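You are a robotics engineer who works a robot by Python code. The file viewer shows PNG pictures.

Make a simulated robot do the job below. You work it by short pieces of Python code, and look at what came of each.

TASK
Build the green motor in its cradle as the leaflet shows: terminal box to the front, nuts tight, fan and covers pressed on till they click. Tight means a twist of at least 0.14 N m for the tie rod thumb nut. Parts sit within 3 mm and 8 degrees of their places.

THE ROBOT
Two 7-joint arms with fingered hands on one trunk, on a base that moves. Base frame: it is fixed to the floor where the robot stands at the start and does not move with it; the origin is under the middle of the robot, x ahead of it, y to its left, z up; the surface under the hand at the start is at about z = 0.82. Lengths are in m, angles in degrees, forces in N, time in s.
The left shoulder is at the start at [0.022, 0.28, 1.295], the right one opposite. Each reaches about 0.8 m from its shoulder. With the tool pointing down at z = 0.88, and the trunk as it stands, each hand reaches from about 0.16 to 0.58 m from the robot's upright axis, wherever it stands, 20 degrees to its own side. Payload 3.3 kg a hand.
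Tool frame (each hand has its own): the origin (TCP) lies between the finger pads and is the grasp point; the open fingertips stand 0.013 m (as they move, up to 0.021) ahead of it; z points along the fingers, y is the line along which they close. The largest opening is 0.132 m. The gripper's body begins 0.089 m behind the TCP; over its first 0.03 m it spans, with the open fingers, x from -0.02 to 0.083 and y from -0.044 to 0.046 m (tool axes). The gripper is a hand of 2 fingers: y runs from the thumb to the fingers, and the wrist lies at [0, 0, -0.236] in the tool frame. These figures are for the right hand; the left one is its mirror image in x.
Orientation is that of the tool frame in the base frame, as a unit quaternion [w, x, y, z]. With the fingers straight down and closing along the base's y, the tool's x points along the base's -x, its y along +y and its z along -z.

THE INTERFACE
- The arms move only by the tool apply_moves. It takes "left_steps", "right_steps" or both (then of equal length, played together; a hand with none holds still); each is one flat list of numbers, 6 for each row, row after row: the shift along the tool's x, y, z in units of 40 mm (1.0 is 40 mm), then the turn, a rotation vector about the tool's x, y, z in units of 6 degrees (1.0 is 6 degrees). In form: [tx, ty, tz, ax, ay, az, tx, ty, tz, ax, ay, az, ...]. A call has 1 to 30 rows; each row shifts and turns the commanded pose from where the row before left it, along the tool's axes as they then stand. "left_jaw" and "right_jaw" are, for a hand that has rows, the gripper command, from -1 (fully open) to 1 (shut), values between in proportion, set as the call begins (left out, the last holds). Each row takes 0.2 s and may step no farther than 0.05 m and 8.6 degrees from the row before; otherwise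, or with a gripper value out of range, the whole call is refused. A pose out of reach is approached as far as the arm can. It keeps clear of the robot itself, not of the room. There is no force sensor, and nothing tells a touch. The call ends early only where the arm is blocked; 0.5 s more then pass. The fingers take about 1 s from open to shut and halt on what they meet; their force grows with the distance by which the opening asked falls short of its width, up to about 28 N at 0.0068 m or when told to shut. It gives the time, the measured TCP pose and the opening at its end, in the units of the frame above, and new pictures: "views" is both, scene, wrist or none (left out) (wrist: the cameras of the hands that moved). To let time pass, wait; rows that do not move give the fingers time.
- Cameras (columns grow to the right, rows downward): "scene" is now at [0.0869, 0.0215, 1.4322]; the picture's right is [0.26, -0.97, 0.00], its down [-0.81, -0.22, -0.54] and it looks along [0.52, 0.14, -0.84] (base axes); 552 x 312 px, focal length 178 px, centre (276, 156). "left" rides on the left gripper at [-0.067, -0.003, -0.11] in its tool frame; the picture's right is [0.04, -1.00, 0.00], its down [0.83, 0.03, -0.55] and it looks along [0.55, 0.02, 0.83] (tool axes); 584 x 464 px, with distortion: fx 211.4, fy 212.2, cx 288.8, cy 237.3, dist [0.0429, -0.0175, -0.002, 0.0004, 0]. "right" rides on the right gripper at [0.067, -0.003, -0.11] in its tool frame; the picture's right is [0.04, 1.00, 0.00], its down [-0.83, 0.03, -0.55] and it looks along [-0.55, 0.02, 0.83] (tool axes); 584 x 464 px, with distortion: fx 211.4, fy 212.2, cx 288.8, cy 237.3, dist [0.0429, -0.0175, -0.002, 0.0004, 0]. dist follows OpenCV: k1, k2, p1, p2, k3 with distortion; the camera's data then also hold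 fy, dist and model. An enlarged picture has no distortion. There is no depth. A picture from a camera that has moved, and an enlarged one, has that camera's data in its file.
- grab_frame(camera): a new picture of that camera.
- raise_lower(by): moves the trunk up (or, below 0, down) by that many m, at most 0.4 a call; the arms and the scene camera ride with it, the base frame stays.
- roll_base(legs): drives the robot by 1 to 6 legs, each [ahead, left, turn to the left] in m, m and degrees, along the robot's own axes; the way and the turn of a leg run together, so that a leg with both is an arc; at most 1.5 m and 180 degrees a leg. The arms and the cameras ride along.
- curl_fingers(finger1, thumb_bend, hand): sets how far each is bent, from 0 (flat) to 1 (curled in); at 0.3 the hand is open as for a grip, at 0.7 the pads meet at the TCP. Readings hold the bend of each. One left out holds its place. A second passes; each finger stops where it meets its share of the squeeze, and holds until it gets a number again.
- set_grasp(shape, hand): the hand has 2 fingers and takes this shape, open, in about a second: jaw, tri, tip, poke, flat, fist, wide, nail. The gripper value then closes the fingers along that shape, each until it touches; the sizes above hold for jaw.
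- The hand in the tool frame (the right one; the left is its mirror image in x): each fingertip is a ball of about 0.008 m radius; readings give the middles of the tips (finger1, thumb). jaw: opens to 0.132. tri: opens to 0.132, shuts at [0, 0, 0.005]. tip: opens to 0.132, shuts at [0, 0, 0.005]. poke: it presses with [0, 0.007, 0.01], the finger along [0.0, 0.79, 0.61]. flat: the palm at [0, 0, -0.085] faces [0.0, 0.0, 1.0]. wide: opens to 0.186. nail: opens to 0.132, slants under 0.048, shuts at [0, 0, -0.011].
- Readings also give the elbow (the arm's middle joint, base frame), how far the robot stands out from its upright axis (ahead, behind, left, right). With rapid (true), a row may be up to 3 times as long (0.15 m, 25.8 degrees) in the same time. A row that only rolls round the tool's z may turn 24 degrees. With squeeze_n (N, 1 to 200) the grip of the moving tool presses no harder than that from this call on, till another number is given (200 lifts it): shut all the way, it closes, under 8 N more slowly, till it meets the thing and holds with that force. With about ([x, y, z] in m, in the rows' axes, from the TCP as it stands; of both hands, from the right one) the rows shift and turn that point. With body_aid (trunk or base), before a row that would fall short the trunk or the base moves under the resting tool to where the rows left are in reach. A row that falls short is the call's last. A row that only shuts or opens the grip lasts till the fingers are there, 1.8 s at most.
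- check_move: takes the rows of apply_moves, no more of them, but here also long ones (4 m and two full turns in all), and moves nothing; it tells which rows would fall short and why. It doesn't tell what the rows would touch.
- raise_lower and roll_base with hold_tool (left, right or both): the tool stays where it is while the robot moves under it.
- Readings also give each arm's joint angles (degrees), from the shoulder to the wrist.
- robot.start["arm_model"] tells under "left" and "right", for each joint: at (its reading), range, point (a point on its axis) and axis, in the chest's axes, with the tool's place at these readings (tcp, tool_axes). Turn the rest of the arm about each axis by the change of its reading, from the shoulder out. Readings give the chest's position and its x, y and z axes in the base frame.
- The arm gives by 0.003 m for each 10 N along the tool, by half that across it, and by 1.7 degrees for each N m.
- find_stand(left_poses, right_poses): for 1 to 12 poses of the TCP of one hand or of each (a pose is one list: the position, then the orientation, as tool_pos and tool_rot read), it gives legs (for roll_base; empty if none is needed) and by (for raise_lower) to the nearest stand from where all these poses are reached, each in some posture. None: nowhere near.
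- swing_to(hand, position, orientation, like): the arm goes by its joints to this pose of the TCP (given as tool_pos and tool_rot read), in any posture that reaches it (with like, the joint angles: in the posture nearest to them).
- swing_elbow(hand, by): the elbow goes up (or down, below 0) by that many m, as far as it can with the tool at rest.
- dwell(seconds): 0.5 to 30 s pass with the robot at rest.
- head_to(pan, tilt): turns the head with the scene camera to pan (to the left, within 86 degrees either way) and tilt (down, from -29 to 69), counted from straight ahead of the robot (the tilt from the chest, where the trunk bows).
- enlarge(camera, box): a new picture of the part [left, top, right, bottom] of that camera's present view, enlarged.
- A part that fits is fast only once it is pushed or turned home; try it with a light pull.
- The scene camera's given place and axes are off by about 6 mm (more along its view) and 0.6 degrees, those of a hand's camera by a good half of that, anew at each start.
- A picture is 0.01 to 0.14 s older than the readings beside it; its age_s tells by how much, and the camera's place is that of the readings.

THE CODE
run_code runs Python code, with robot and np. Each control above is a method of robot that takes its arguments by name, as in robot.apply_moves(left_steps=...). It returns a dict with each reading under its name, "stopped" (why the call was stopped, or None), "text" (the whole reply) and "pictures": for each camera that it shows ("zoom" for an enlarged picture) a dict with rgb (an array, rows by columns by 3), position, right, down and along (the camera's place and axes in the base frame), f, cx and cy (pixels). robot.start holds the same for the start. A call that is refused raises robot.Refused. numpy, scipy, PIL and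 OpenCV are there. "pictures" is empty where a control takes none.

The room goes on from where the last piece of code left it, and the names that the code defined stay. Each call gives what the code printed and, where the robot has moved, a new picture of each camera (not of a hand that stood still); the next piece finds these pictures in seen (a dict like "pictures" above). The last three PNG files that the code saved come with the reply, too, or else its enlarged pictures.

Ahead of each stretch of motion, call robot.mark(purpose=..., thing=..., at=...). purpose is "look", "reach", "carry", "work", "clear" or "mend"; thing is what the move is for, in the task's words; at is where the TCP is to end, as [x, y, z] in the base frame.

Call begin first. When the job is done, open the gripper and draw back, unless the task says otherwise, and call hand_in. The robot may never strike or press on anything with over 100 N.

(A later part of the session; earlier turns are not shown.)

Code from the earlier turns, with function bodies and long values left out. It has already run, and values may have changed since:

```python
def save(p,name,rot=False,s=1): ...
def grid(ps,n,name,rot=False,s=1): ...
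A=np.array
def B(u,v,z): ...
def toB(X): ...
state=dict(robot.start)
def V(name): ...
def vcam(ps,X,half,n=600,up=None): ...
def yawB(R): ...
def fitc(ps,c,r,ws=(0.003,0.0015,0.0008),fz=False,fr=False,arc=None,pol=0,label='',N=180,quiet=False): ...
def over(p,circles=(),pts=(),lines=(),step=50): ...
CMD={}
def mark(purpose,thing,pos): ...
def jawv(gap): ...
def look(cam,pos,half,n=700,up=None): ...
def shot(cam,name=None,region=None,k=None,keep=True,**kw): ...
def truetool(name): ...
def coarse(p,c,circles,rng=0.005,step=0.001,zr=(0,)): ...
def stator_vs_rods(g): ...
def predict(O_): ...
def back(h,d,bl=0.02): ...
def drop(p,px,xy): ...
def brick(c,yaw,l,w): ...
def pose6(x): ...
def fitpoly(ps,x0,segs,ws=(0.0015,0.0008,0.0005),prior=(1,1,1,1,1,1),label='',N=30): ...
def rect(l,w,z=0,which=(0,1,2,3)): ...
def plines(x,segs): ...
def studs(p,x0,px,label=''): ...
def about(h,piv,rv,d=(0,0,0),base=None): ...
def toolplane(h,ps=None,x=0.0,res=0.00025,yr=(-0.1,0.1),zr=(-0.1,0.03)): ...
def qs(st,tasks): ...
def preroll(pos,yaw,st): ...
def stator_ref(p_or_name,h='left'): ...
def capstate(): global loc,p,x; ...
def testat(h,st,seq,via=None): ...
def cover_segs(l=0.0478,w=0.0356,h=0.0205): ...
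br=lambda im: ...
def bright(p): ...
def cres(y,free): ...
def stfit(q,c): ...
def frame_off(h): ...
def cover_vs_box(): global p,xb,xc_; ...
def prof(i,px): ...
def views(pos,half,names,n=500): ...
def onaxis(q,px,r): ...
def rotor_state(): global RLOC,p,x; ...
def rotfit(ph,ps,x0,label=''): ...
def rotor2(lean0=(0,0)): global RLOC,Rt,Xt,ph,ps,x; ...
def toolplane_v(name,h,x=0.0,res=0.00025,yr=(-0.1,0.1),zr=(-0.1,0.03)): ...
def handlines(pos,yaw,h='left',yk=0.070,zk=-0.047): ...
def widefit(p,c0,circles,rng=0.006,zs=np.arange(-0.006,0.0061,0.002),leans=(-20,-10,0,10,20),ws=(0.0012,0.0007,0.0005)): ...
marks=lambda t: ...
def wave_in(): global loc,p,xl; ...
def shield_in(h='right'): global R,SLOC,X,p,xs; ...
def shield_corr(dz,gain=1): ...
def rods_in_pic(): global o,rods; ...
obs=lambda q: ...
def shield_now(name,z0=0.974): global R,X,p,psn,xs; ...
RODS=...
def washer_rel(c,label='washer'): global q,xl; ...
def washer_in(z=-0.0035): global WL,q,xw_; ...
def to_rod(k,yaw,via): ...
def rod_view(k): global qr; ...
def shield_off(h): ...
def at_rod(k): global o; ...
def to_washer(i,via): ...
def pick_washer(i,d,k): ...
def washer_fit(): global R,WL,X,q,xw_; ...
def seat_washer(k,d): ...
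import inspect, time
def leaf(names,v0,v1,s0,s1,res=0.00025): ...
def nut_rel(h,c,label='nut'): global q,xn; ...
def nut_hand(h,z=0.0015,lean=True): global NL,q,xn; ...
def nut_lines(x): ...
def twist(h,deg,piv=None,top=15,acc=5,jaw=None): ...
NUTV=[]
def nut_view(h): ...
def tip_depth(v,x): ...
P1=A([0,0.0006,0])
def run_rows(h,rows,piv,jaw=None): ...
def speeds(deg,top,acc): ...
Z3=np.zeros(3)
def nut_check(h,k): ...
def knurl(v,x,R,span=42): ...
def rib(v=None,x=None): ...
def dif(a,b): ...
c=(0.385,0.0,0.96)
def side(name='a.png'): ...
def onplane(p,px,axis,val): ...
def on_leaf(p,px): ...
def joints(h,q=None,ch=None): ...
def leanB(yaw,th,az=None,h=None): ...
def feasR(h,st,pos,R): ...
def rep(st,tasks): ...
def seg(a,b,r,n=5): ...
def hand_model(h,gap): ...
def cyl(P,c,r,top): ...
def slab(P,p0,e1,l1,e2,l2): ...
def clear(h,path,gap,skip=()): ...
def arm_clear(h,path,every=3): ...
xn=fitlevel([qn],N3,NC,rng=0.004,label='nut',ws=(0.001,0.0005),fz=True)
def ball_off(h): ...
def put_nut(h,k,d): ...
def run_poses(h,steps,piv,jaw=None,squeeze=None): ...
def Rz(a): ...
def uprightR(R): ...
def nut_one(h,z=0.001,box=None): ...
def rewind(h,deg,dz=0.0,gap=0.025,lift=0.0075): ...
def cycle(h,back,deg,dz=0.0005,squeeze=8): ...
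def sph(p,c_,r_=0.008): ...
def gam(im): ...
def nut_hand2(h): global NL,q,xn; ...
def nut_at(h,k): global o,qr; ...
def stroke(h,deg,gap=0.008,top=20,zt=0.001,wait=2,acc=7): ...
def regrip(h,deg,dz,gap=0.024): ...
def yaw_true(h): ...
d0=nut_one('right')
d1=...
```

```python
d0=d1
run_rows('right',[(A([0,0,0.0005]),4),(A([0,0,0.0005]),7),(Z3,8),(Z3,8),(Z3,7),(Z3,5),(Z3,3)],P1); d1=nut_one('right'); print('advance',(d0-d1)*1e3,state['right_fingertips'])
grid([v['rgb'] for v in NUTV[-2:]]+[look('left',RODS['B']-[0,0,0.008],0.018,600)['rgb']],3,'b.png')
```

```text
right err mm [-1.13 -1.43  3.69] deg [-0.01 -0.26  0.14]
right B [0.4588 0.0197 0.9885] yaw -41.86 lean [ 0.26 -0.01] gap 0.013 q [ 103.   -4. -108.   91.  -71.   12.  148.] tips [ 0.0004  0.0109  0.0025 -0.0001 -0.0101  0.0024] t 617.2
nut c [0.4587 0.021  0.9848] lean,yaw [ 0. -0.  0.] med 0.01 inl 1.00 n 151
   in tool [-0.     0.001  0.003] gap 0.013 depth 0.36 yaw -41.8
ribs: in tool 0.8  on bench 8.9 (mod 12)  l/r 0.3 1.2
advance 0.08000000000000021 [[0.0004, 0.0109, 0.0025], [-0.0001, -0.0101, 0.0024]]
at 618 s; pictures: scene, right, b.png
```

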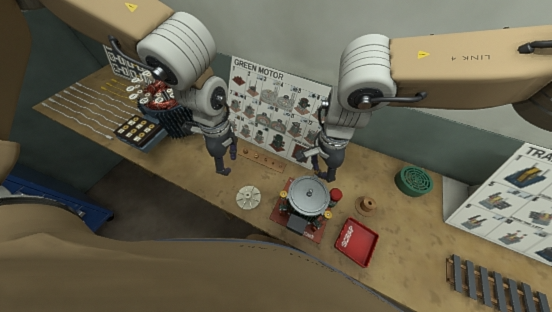

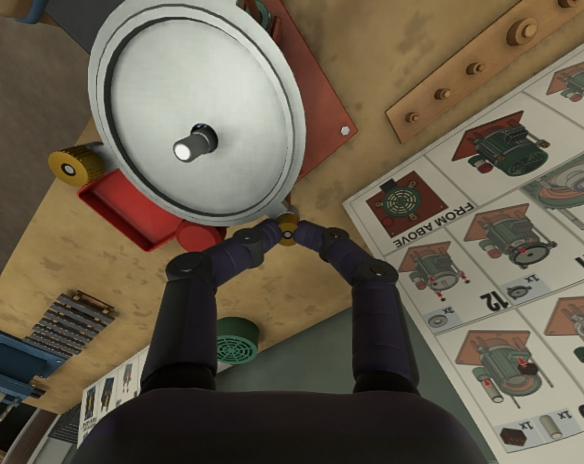

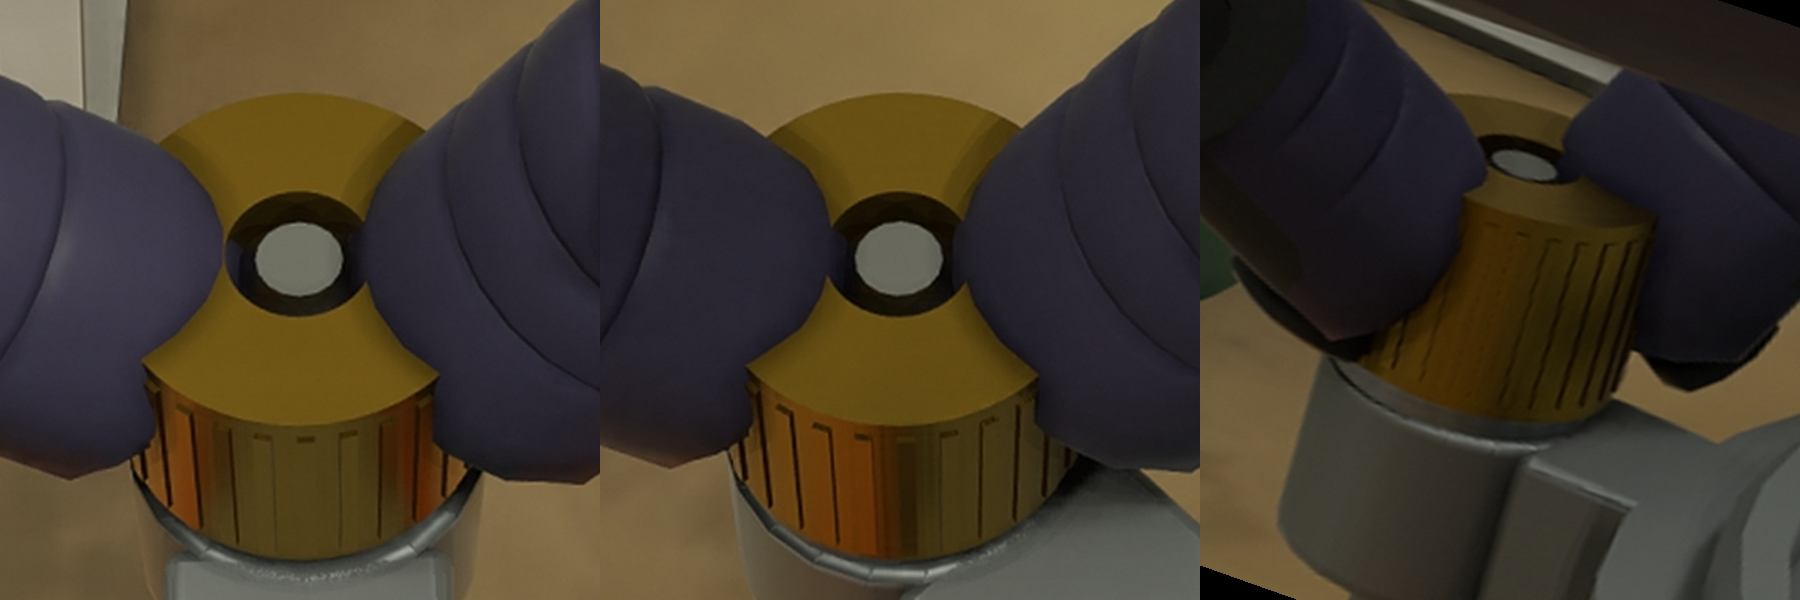

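```python
regrip('right',80,0.0005); d0=nut_one('right',z=-0.001)
if abs(NL[0])<0.0025 and abs(NL[1]-0.0006)<0.003 and -0.003<NL[2]<0.001:
    stroke('right',42,gap=0.009,zt=-0.0015,top=8,acc=4,wait=3); d1=nut_one('right'); print('advance',(d0-d1)*1e3,state['right_fingertips'])
    p0=rib()
grid([v['rgb'] for v in NUTV[-2:]]+[look('left',RODS['B']-[0,0,0.008],0.018,600)['rgb']],3,'b.png')
```

```text
right err mm [-1.32 -1.    0.49] deg [0.09 0.14 0.23]
right B [0.4596 0.0203 0.9848] yaw 38.23 lean [-0.14  0.09] gap 0.0243 q [ 111.   -7. -120.   93.  -56.   19.   73.] tips [ 0.0003  0.0202  0.006  -0.0003 -0.0199  0.0043] t 620.4
nut c [0.4593 0.0195 0.9863] lean,yaw [0.67 0.01 0.  ] med 0.02 inl 0.98 n 234
   in tool [ 0.0009  0.0008 -0.0017] gap 0.0243 depth 0.38 yaw 38.3
ribs: in tool 3.9  on bench 8.1 (mod 12)  l/r 3.6 4.1
right err mm [-0.38 -1.62  3.52] deg [-0.13 -0.09  0.12]
right B [0.4595 0.0193 0.988 ] yaw -3.88 lean [ 0.09 -0.13] gap 0.0129 q [ 107.   -5. -114.   92.  -64.   16.  112.] tips [ 0.0004  0.0116  0.0034 -0.0004 -0.0124  0.0032] t 624.3
nut c [0.4596 0.0193 0.9863] lean,yaw [ 0.01 -0.   -0.  ] med 0.02 inl 1.00 n 197
   in tool [0.0006 0.0006 0.0023] gap 0.0129 depth 0.34 yaw -3.8
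ribs: in tool 10.9  on bench 8.2 (mod 12)  l/r 10.5 11.4
advance 0.040000000000000105 [[0.0004, 0.0116, 0.0034], [-0.0004, -0.0124, 0.0032]]
ribs: in tool 10.9  on bench 8.2 (mod 12)  l/r 10.5 11.4
at 625 s; pictures: scene, right, b.png
```

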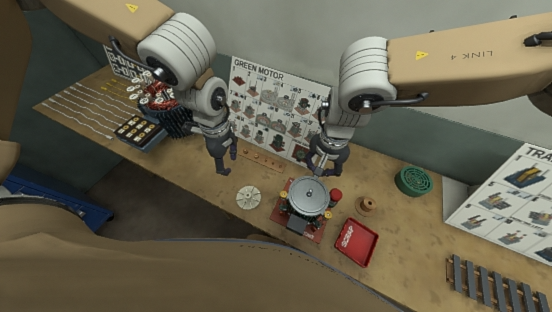

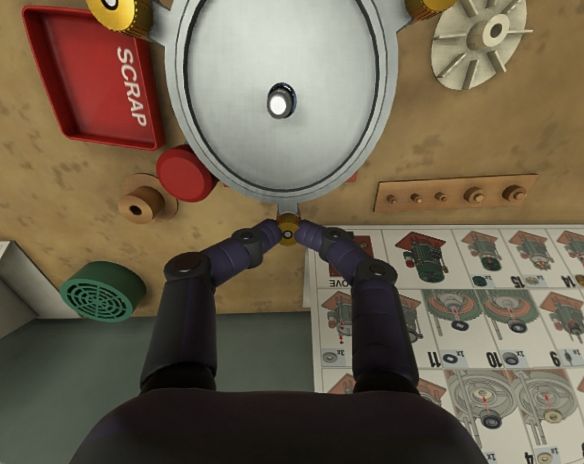

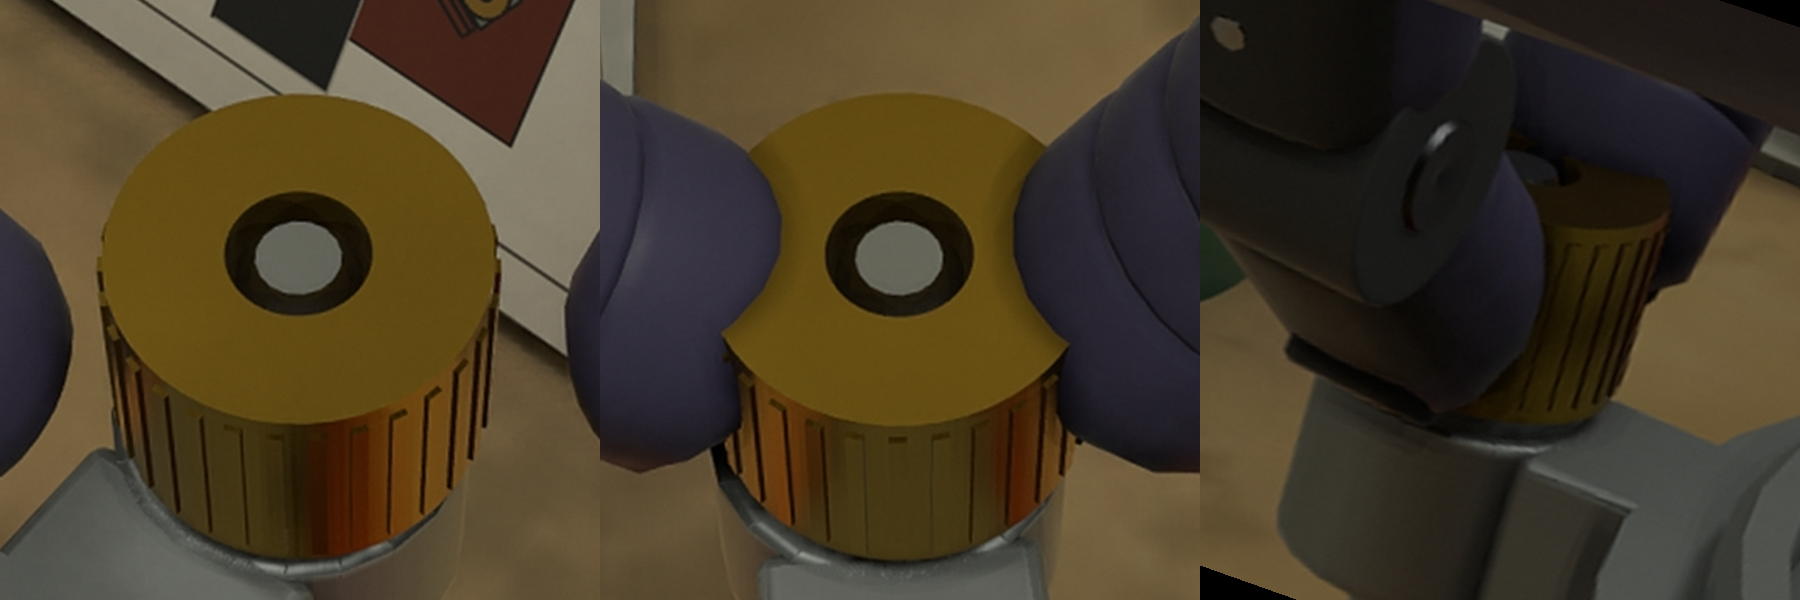

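```python
def tool_on_motor(h,name=None):
    """hand pose from one set of pictures, by the bench features"""
    n=shot(h,name); X,R=truetool(n); return X,yawB(R)
Xa,ya=tool_on_motor('right'); print('held',Xa,ya,'cmd',yawB(CMD['right'][1]))
run_rows('right',[(Z3,0)],P1,jaw=jawv(0.024))
Xb,yb=tool_on_motor('right'); print('free',Xb,yb,'spring',ya-yb); d0=nut_one('right',z=-0.001); save(NUTV[-1]['rgb'],'b.png')
```

```text
locate r55 feat 1785 pts 650 nz(B mm) [ 0.49 -0.46  0.34] [ 0.05 -0.02 -0.14] sd [0.08 0.07 0.05 0.01 0.02 0.01]
held [0.4595 0.0196 0.9886] -3.8125520308812595 cmd -3.999999999999998
right err mm [-0.25 -0.72  0.32] deg [-0.26 -0.19  0.12]
right B [0.4596 0.0202 0.9848] yaw -3.88 lean [ 0.19 -0.26] gap 0.0243 q [ 107.   -6. -114.   92.  -64.   15.  113.] tips [ 0.0003  0.0199  0.0056  0.0004 -0.0216  0.0056] t 630.5
locate r56 feat 1741 pts 592 nz(B mm) [-0.36 -0.45  0.75] [ 0.14  0.07 -0.07] sd [0.07 0.06 0.05 0.01 0.02 0.01]
free [0.4591 0.0195 0.9849] -3.849558869547243 spring 0.03700683866598364
nut c [0.4599 0.0204 0.9852] lean,yaw [0.04 0.01 0.  ] med 0.02 inl 1.00 n 240
   in tool [-0.0004  0.0006 -0.0011] gap 0.0243 depth 0.38 yaw -3.8
ribs: in tool 7.4  on bench 4.4 (mod 12)  l/r 6.9 7.8
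at 630 s; pictures: scene, right, b.png
```

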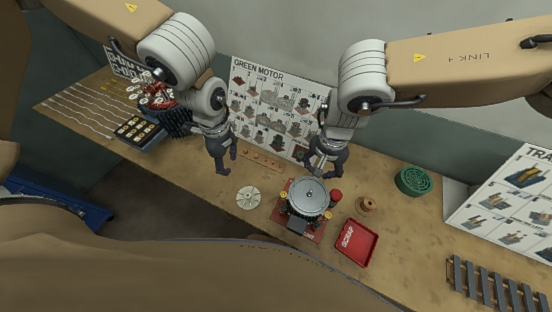

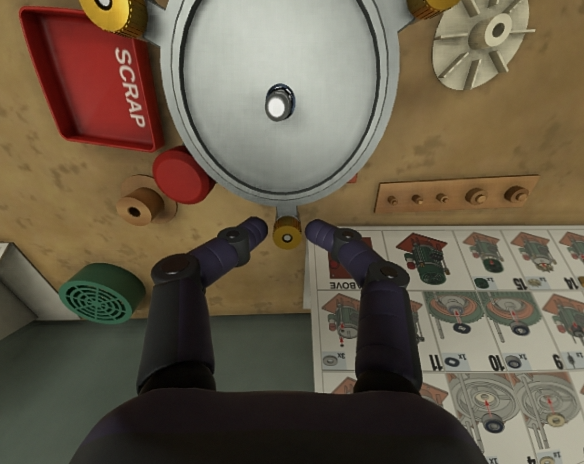

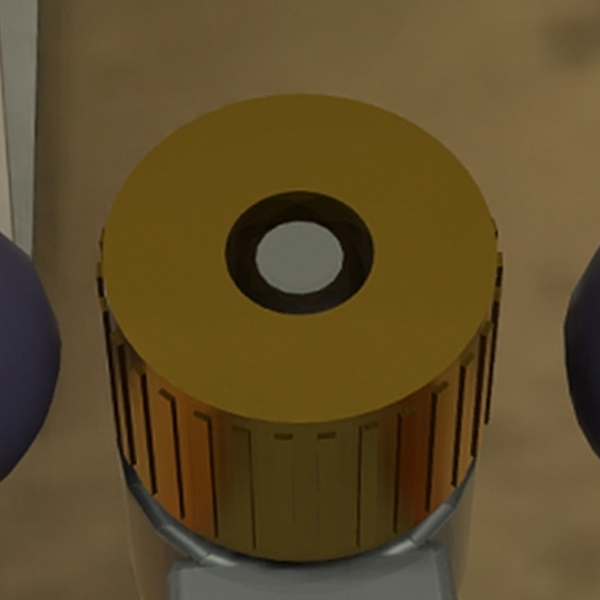

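```python
def fine(v,c0=None,quiet=True):
    o_=toB(v['position']); al=toB(v['along'])
    if c0 is None:
        dist=v['f']*0.014/300; c0=o_+al*dist+[0,0,0.004]
    xb=fitc([v],c0,0.00335,ws=(0.0005,0.0003,0.0002),fz=True,quiet=True,N=240)
    e=(xb[:3]-o_); tanv=np.hypot(*e[:2])/abs(e[2]); eh=e[:2]/np.hypot(*e[:2])
    dep=tip_depth(v,xb); ct=np.r_[xb[:2],xb[2]-dep]
    xt=fitc([v],ct,0.002,ws=(0.0003,0.0002,0.00015),fz=True,quiet=True,N=240)
    dd=xt[:2]-xb[:2]; return (dep-(dd@eh)/tanv)*1e3,(dd@[-eh[1],eh[0]])*1e3,xb
for i in range(-9,0):
    dep_,lat,xb=fine(NUTV[i]); o_=toB(NUTV[i]['position']); print(i,'depth %.3f side %.3f'%(dep_,lat),'view az %.0f'%np.degrees(np.arctan2(*(o_-xb[:3])[1::-1])),end='  '); rib(NUTV[i],xb)
```

```text
-9 depth 1.352 side 0.003 view az 137  ribs: in tool 4.8  on bench 9.5 (mod 12)  l/r 4.4 5.2
-8 depth 1.355 side 0.003 view az 55  ribs: in tool 2.3  on bench 9.3 (mod 12)  l/r 2.0 2.6
-7 depth 0.582 side 0.006 view az 138  ribs: in tool 4.5  on bench 10.1 (mod 12)  l/r 4.0 4.9
-6 depth 0.573 side -0.001 view az -136  ribs: in tool 3.5  on bench 11.3 (mod 12)  l/r 3.3 3.7
-5 depth 0.451 side -0.007 view az -178  ribs: in tool 0.9  on bench 2.6 (mod 12)  l/r 0.5 1.3
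-4 depth 0.405 side -0.004 view az 140  ribs: in tool 0.7  on bench 8.9 (mod 12)  l/r 0.3 1.2
-3 depth 0.379 side 0.010 view az -140  ribs: in tool 3.9  on bench 8.1 (mod 12)  l/r 3.7 4.2
-2 depth 0.368 side 0.010 view az 177  ribs: in tool 10.9  on bench 8.2 (mod 12)  l/r 10.5 11.4
-1 depth 0.405 side 0.003 view az 177  ribs: in tool 7.4  on bench 4.4 (mod 12)  l/r 7.0 7.8
at 630 s; pictures: none, as the robot has not moved
```

```python
def close_on(h,squeeze,zt=-0.0005,n=6):
    s=(NL-P1)*[0.7,0.7,0]+[0,0,np.clip(NL[2]-zt,-0.0015,0.002)]
    X,R=CMD[h]; P=X+R@(P1+s); return run_poses(h,[(P,R)]*n,P1,jaw=1,squeeze=squeeze)
def read(h):
    nut_one(h); dep_,lat,xb=fine(NUTV[-1],xn[:3]); t=A(state[h+'_fingertips']); ph=rib(NUTV[-1],xb)
    print('   FINE depth %.3f  sink %.1f mm  below top %.1f mm'%(dep_,17-(t[0,1]-t[1,1])*500,(t[:,2].mean()-NL[2])*1e3)); return ph
def turn(h,deg,down=0.0,top=9):
    v=speeds(deg,top,4); rows=[(A([0,0,down]) if i==0 else Z3,a) for i,a in enumerate(v)]; return run_rows(h,rows,P1)
run_rows('right',[(Z3,-a) for a in speeds(42,16,8)],P1); nut_one('right',z=-0.001)
close_on('right',20); p0=read('right')
turn('right',30); p1=read('right'); print('SLIP mod 12: %.1f'%((p1-p0+2)%12-2))
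grid([v['rgb'] for v in NUTV[-2:]]+[look('left',RODS['B']-[0,0,0.008],0.018,600)['rgb']],3,'b.png')
```

```text
right err mm [-0.47 -0.9   0.42] deg [ 0.05 -0.22  0.08]
right B [0.4598 0.0201 0.9849] yaw 38.08 lean [0.22 0.05] gap 0.0244 q [ 111.   -7. -120.   94.  -56.   18.   74.] tips [ 0.0003  0.0199  0.0056  0.0004 -0.0216  0.0056] t 631.6
nut c [0.4586 0.0207 0.9869] lean,yaw [ 0.02  0.01 -0.  ] med 0.02 inl 0.98 n 232
   in tool [ 0.0001  0.0009 -0.0013] gap 0.0244 depth 0.26 yaw 38.0
ribs: in tool 0.8  on bench 4.3 (mod 12)  l/r 0.4 1.2
right err mm [ 0.01 -2.97  2.7 ] deg [ 0.07 -0.34 -0.18]
right B [0.4601 0.0182 0.988 ] yaw 37.82 lean [0.34 0.07] gap 0.0069 q [ 112.   -7. -120.   94.  -57.   18.   74.] tips [-0.0006  0.011   0.0043  0.0002 -0.0096  0.0047] t 634.2
nut c [0.4599 0.0208 0.9852] lean,yaw [ 0.01  0.   -0.  ] med 0.02 inl 1.00 n 175
   in tool [-0.0005  0.0015  0.0025] gap 0.0069 depth 0.22 yaw 37.9
ribs: in tool 9.9  on bench 1.6 (mod 12)  l/r 9.5 10.4
ribs: in tool 9.9  on bench 1.5 (mod 12)  l/r 9.5 10.3
   FINE depth 0.253  sink 6.7 mm  below top 2.0 mm
right err mm [ 0.39 -2.87  3.2 ] deg [-0.1   0.24  0.28]
right B [0.4602 0.0182 0.9885] yaw 8.28 lean [-0.24 -0.1 ] gap 0.007 q [ 108.   -6. -114.   92.  -63.   17.  100.] tips [ 0.0001  0.0126  0.0054  0.0002 -0.0096  0.0047] t 636.3
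nut c [0.459  0.0199 0.9862] lean,yaw [ 0.01  0.   -0.  ] med 0.02 inl 1.00 n 179
   in tool [0.0002 0.0014 0.003 ] gap 0.007 depth 0.14 yaw 8.3
ribs: in tool 1.1  on bench 11.3 (mod 12)  l/r 0.7 1.6
ribs: in tool 1.1  on bench 11.3 (mod 12)  l/r 0.7 1.6
   FINE depth 0.183  sink 5.9 mm  below top 2.0 mm
SLIP mod 12: 3.2
at 637 s; pictures: scene, right, b.png
```

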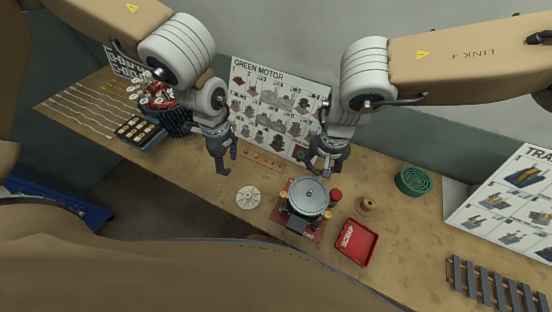

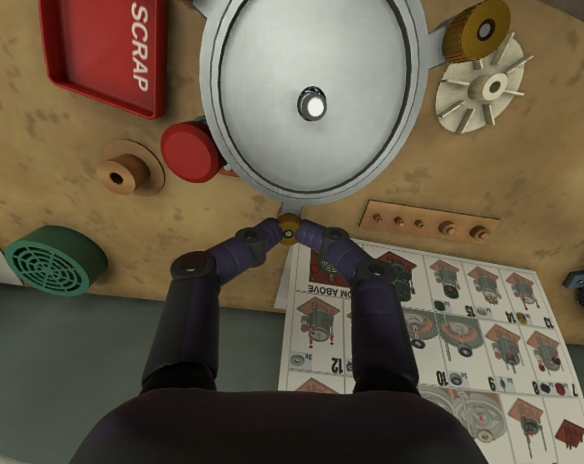

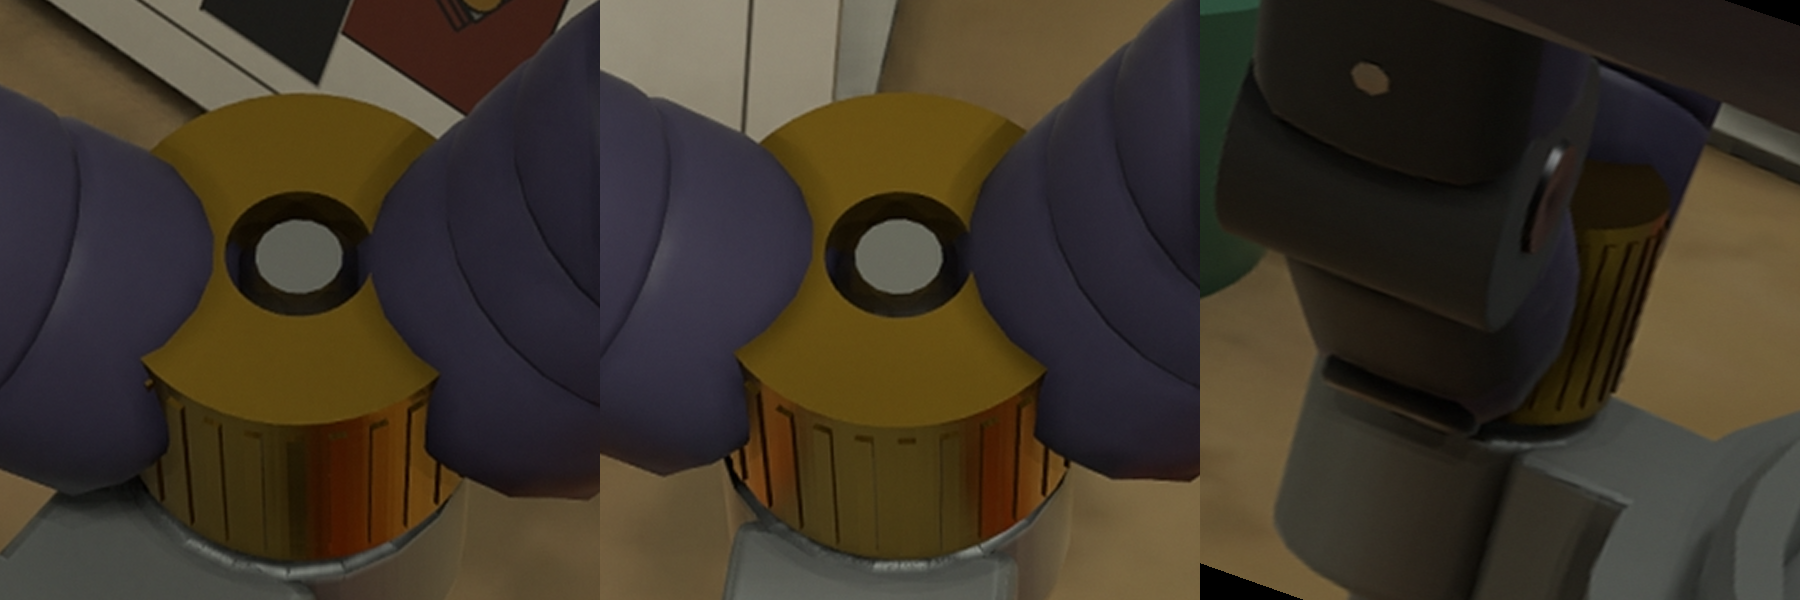

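```python
p0=p1; turn('right',42); p1=read('right'); print('SLIP mod 12: %.1f'%((p1-p0+2)%12-2))
grid([v['rgb'] for v in NUTV[-2:]]+[look('left',RODS['B']-[0,0,0.008],0.018,600)['rgb']],3,'b.png'); b=side()
```

```text
right err mm [-1.34 -2.5   3.  ] deg [-0.05 -0.1   0.23]
right B [0.4581 0.0186 0.9883] yaw -33.77 lean [ 0.1  -0.05] gap 0.0069 q [ 104.   -4. -109.   91.  -70.   13.  140.] tips [-0.0005  0.0109  0.0056  0.0002 -0.0096  0.0047] t 638.3
nut c [0.4588 0.0195 0.9867] lean,yaw [ 0.01 -0.    0.  ] med 0.02 inl 1.00 n 190
   in tool [-0.0006  0.0014  0.0022] gap 0.0069 depth 0.22 yaw -33.8
ribs: in tool 0.6  on bench 4.6 (mod 12)  l/r 0.1 1.0
ribs: in tool 0.6  on bench 4.6 (mod 12)  l/r 0.1 1.0
   FINE depth 0.256  sink 6.8 mm  below top 3.0 mm
SLIP mod 12: -0.6
at 638 s; pictures: scene, right, b.png, a.png
```

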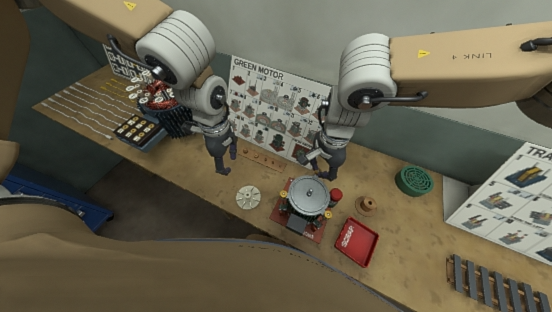

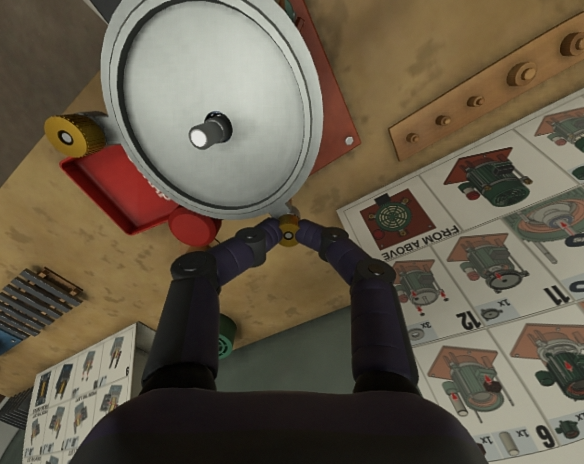

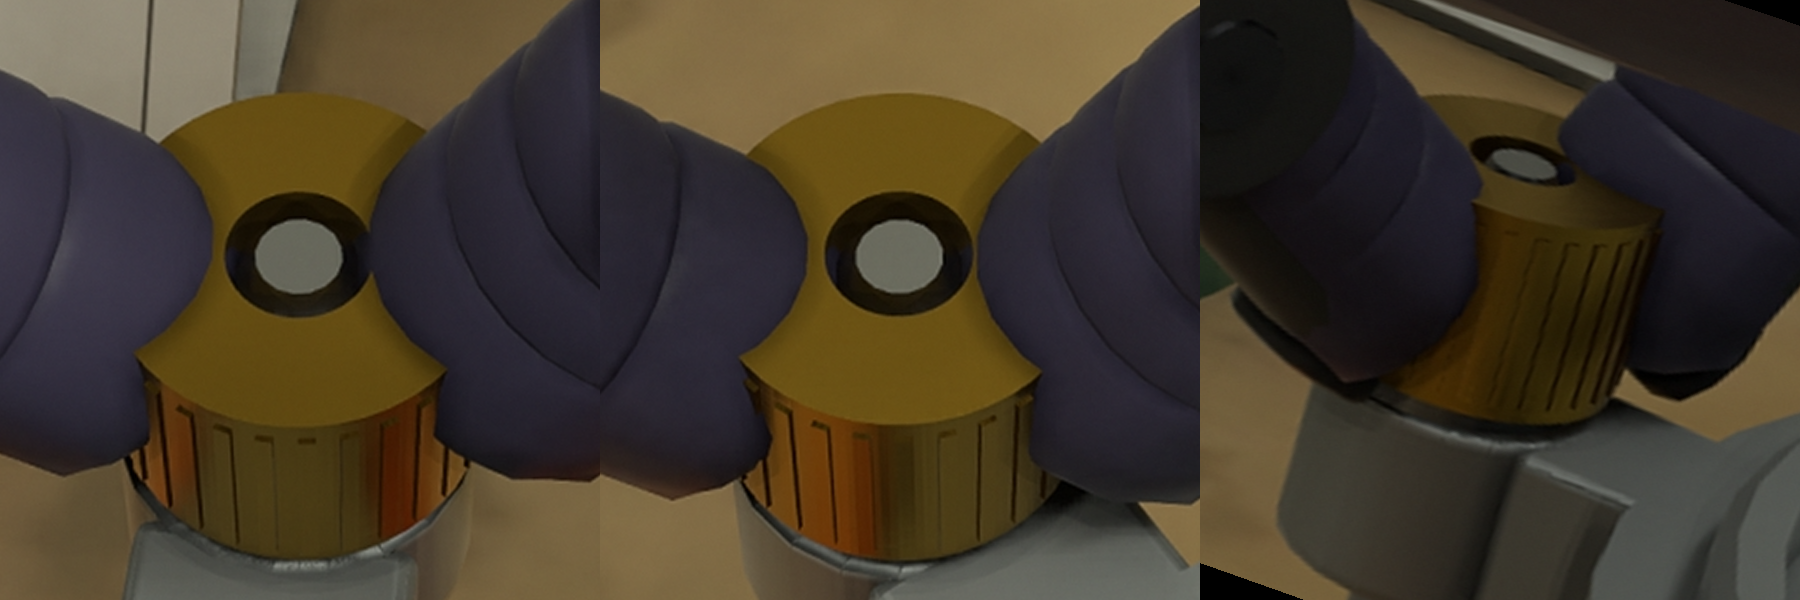

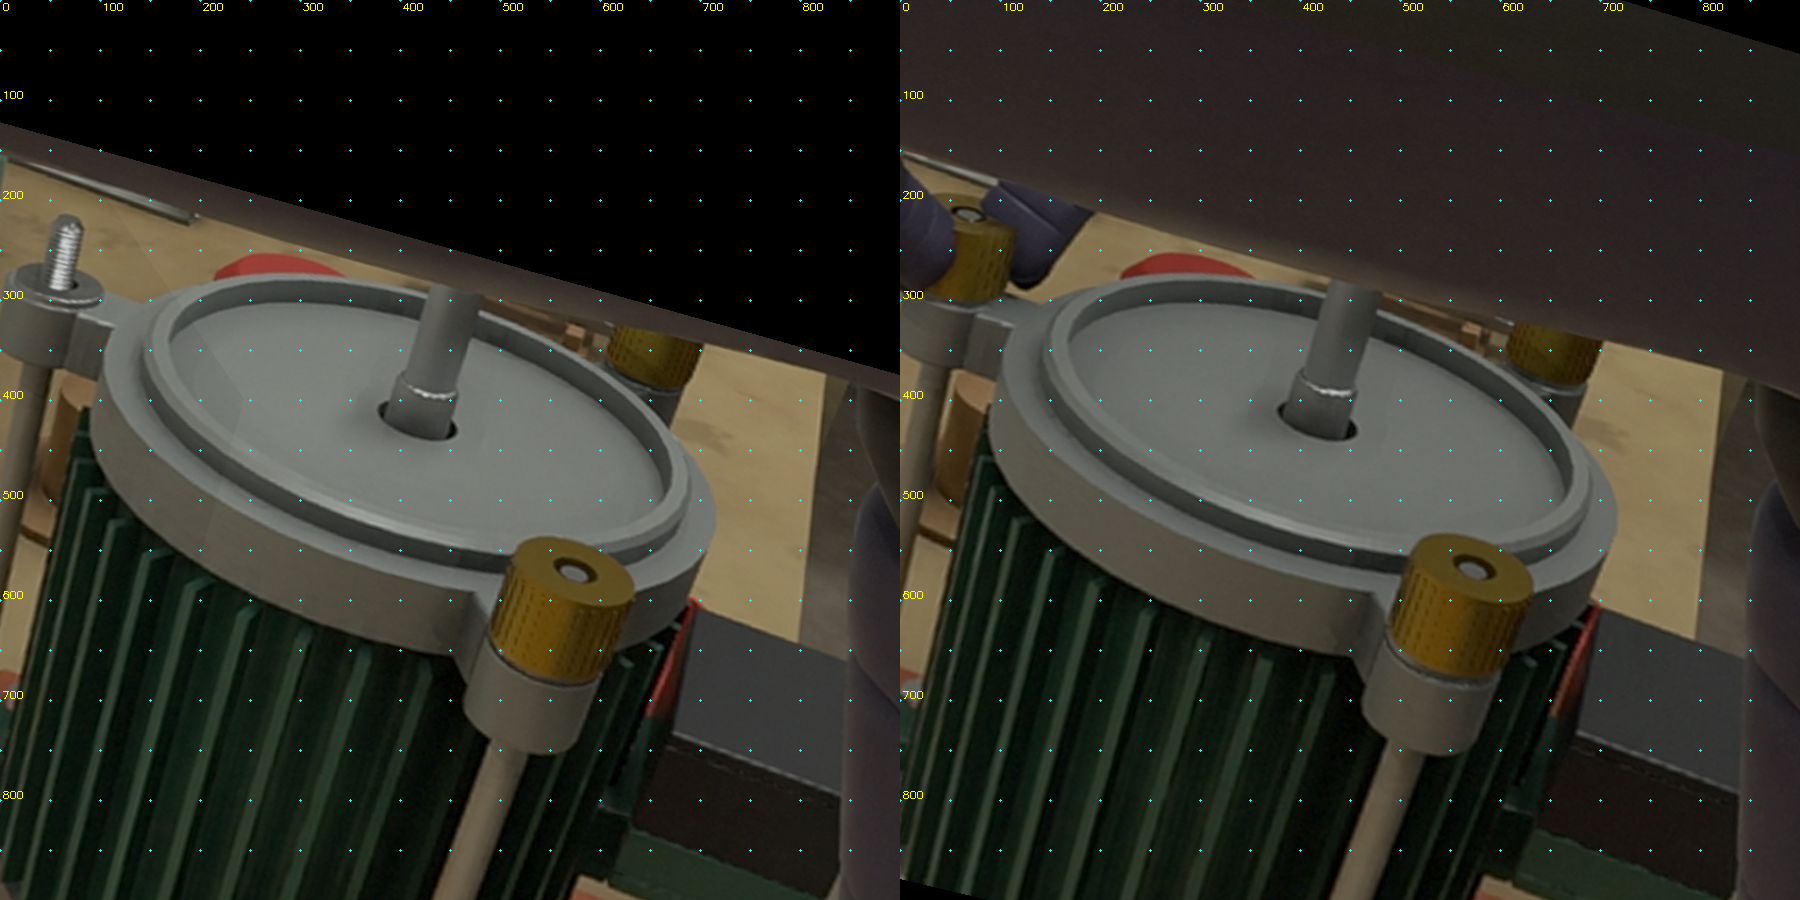

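```python
c1=(0.385,0.02,0.90)
a1=vcam(V('x4_left'),B(*c1),0.12,900); b1=look('left',c1,0.12,900)
save(np.concatenate([over(a1),over(b1)],1),'a.png')
for i in range(4):
    v=NUTV.pop() if False else None
    nut_one('right'); print('   fine %.3f'%fine(NUTV[-1],xn[:3])[0]); time.sleep(0.3)
```

```text
nut c [0.4588 0.0195 0.9867] lean,yaw [ 0.01 -0.   -0.  ] med 0.02 inl 1.00 n 190
   in tool [-0.0006  0.0014  0.0022] gap 0.0069 depth 0.22 yaw -33.8
ribs: in tool 0.6  on bench 4.6 (mod 12)  l/r 0.1 1.0
   fine 0.258
nut c [0.4588 0.0195 0.9867] lean,yaw [ 0.01 -0.    0.  ] med 0.02 inl 1.00 n 190
   in tool [-0.0006  0.0014  0.0022] gap 0.0069 depth 0.22 yaw -33.8
ribs: in tool 0.6  on bench 4.6 (mod 12)  l/r 0.1 1.0
   fine 0.258
nut c [0.4588 0.0195 0.9867] lean,yaw [ 0.01 -0.    0.  ] med 0.02 inl 1.00 n 190
   in tool [-0.0006  0.0014  0.0022] gap 0.0069 depth 0.22 yaw -33.8
ribs: in tool 0.6  on bench 4.6 (mod 12)  l/r 0.1 1.0
   fine 0.257
nut c [0.4588 0.0195 0.9867] lean,yaw [ 0.01 -0.   -0.  ] med 0.02 inl 1.00 n 190
   in tool [-0.0006  0.0014  0.0022] gap 0.0069 depth 0.22 yaw -33.8
ribs: in tool 0.6  on bench 4.6 (mod 12)  l/r 0.1 1.0
   fine 0.259
at 638 s; pictures: a.png
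```

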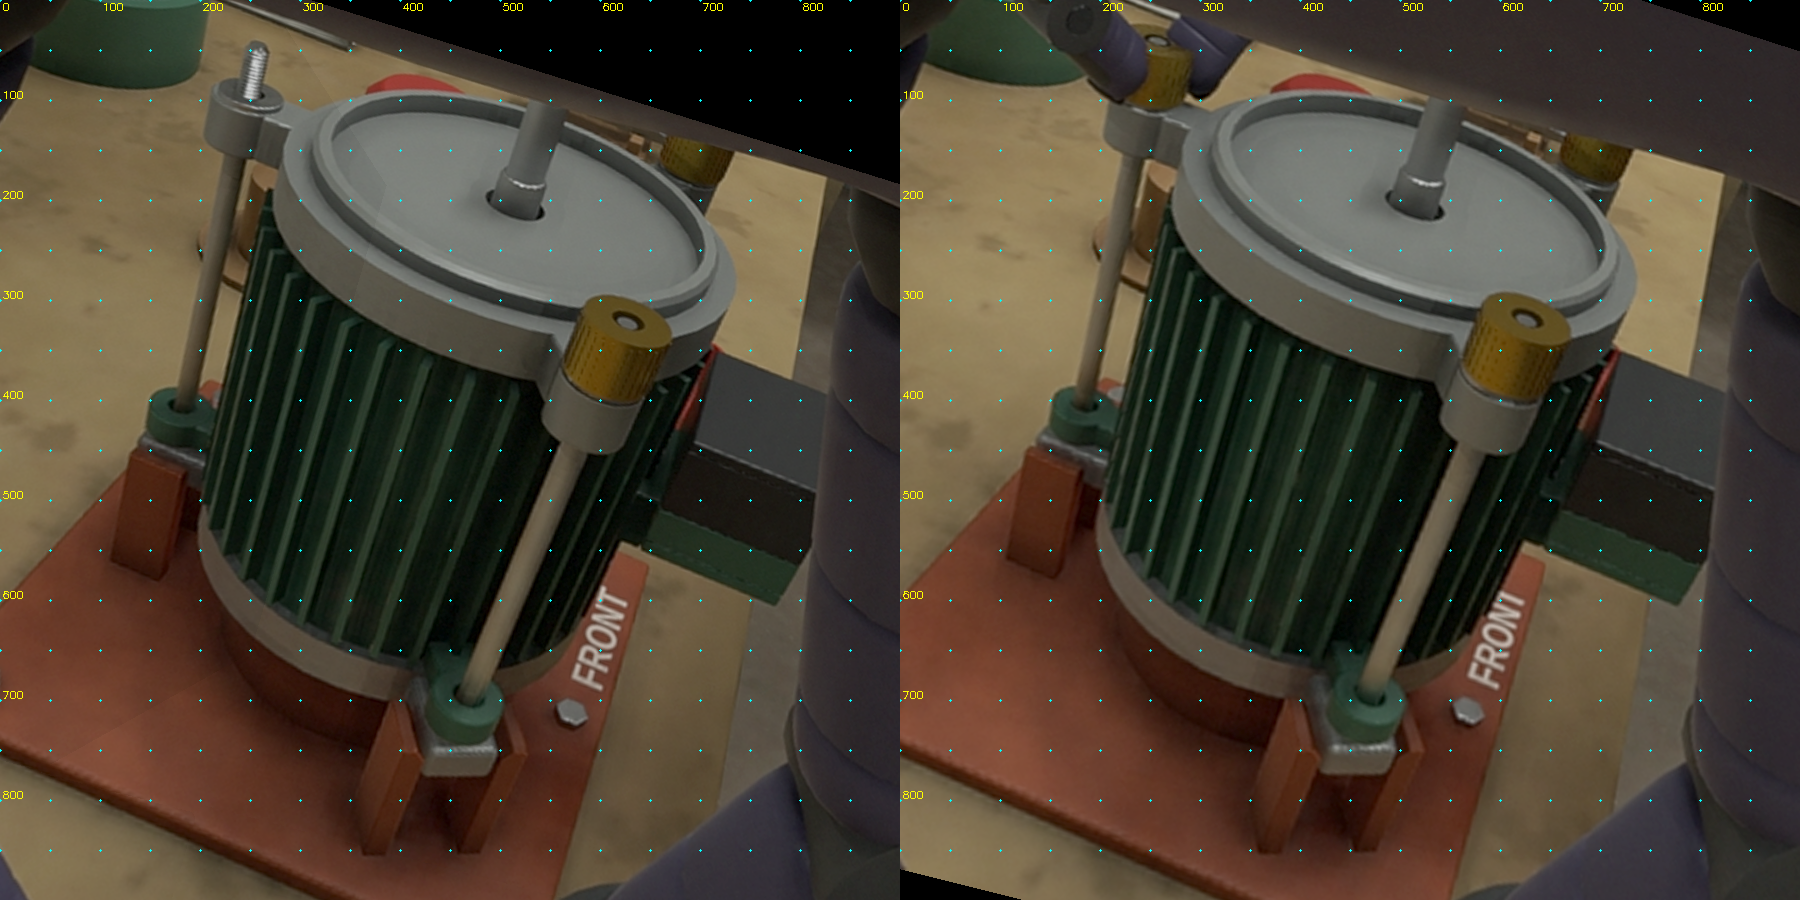

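```python
def tighten(h,back,steps=(42,42),squeeze=20,zt=0.0,dz=-0.0005):
    regrip(h,back,dz); nut_one(h,z=-0.001); print('   open fine %.3f'%fine(NUTV[-1],xn[:3])[0])
    if not (abs(NL[0])<0.0025 and abs(NL[1]-0.0006)<0.003 and -0.003<NL[2]<0.0025): print('grip place off'); return None
    close_on(h,squeeze,zt=zt); p0=read(h); out=[]
    for a_ in steps:
        turn(h,a_); p1=read(h); s_=(p1-p0+2)%12-2; p0=p1; out.append(s_); print('>>> SLIP mod 12: %.1f of %d'%(s_,a_))
        if s_>2.0 or NL[2]>0.0042: break
    return out
print(tighten('right',74))
grid([v['rgb'] for v in NUTV[-2:]]+[look('left',RODS['B']-[0,0,0.008],0.018,600)['rgb']],3,'b.png')
```

```text
right err mm [-1.71 -1.7  -1.  ] deg [-0.11 -0.02 -0.23]
right B [0.4591 0.0197 0.9848] yaw 39.77 lean [ 0.02 -0.11] gap 0.0261 q [ 111.   -8. -120.   93.  -56.   19.   72.] tips [-0.0004  0.0202  0.0048 -0.0007 -0.02    0.0051] t 640.9
nut c [0.4584 0.0208 0.9856] lean,yaw [ 0.74  0.01 -0.  ] med 0.02 inl 0.98 n 236
   in tool [ 0.0008  0.0008 -0.0001] gap 0.0261 depth 0.36 yaw 39.8
ribs: in tool 10.1  on bench 3.3 (mod 12)  l/r 9.8 10.4
   open fine 0.364
right err mm [4.61 4.41 1.91] deg [ 0.49 -0.6  -0.23]
right B [0.4649 0.0256 0.9878] yaw 39.77 lean [0.6  0.48] gap 0.0009 q [ 112.   -7. -120.   93.  -56.   18.   72.] tips [ 0.      0.0093  0.0053  0.      0.0028 -0.0015] t 643.0
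nut c [0.4647 0.027  0.9897] lean,yaw [ 0.   -0.01 -0.  ] med 0.14 inl 0.88 n 155
   in tool [-0.0006  0.001   0.0002] gap 0.0009 depth -0.54 yaw 39.9
ribs: in tool 8.6  on bench 2.1 (mod 12)  l/r 10.2 6.9
ribs: in tool 9.2  on bench 2.8 (mod 12)  l/r 10.8 7.5
   FINE depth 2.750  sink 13.8 mm  below top 1.7 mm
right err mm [0.48 6.17 2.41] deg [ 0.81 -0.    0.07]
right B [0.4604 0.0272 0.9883] yaw -1.93 lean [0.   0.81] gap 0.0009 q [ 107.   -5. -114.   92.  -64.   15.  111.] tips [ 0.0004  0.0122  0.005  -0.0003  0.007  -0.0026] t 645.2
nut c [0.4581 0.0313 0.9893] lean,yaw [-0.01 -0.    0.  ] med 0.13 inl 0.92 n 141
   in tool [ 0.0015  0.0053 -0.0013] gap 0.0009 depth 2.72 yaw -1.8
ribs: in tool 7.8  on bench 0.2 (mod 12)  l/r 5.9 9.7
ribs: in tool 10.7  on bench 3.3 (mod 12)  l/r 9.3 0.1
   FINE depth -0.083  sink 14.4 mm  below top 2.5 mm
>>> SLIP mod 12: 1.5 of 42
right err mm [4.17 3.99 3.41] deg [ 0.43 -0.64  0.14]
right B [0.4637 0.0252 0.9893] yaw -43.86 lean [0.64 0.43] gap 0.0008 q [ 104.   -4. -108.   91.  -70.   12.  151.] tips [ 0.0004  0.0122  0.005  -0.0003  0.007  -0.0026] t 647.6
nut c [0.4582 0.0327 1.0006] lean,yaw [0.01 0.   0.  ] med 0.11 inl 0.91 n 169
   in tool [ 0.008   0.0035 -0.0118] gap 0.0008 depth -0.46 yaw -44.0
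ribs: in tool 2.9  on bench 0.2 (mod 12)  l/r 3.6 2.3
ribs: in tool 1.2  on bench 10.0 (mod 12)  l/r 3.6 10.8
   FINE depth 1.129  sink 14.4 mm  below top 13.0 mm
>>> SLIP mod 12: 2.5 of 42
[np.float64(1.530784308135436), np.float64(2.5151952266457904)]
at 649 s; pictures: scene, right, b.png
```

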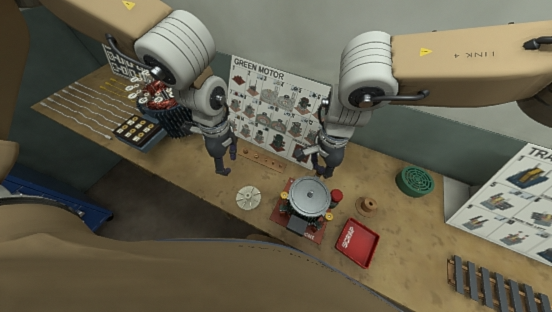

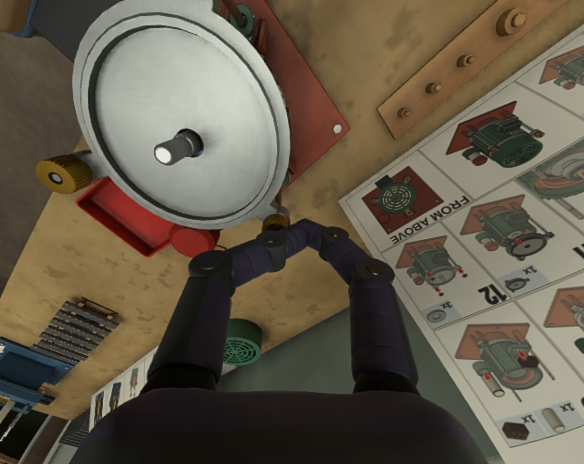

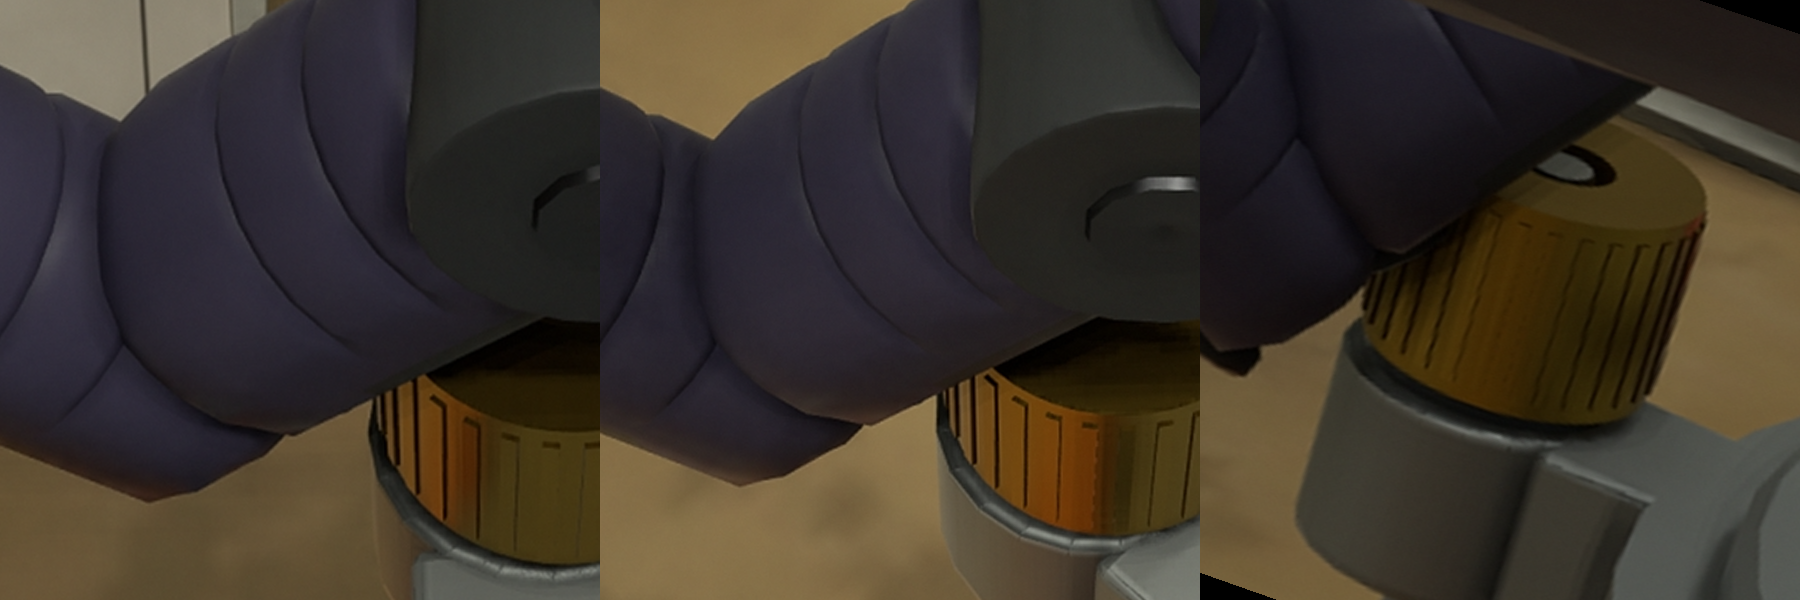

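```python
mark('mend','thumb nut',(0.459,0.0208,0.987))
rows=[(A([0,0,-0.009]),0),(Z3,0),(Z3,0)]+[(Z3,-a) for a in speeds(76,20,10)]+[(A([0,0,0.0085]),-6)]
run_rows('right',rows,P1,jaw=jawv(0.025)); nut_one('right',z=0.0); print('   open fine %.3f'%fine(NUTV[-1],xn[:3])[0])
grid([NUTV[-1]['rgb'],look('left',RODS['B']-[0,0,0.008],0.018,600)['rgb']],2,'b.png'); b=side()
```

```text
right err mm [-0.44 -1.37  0.91] deg [-0.22 -0.05  0.33]
right B [0.4599 0.0198 0.9873] yaw 38.33 lean [ 0.05 -0.22] gap 0.0242 q [ 111.   -7. -119.   93.  -58.   18.   73.] tips [ 0.0003  0.0213  0.0062  0.0002 -0.0216  0.0052] t 650.9
nut c [0.4584 0.0196 0.987 ] lean,yaw [ 1.07  0.01 -0.  ] med 0.02 inl 0.97 n 236
   in tool [ 0.0017 -0.      0.0003] gap 0.0242 depth 0.18 yaw 38.3
ribs: in tool 4.4  on bench 7.3 (mod 12)  l/r 4.3 4.5
   open fine 0.184
at 652 s; pictures: scene, right, b.png, a.png
```

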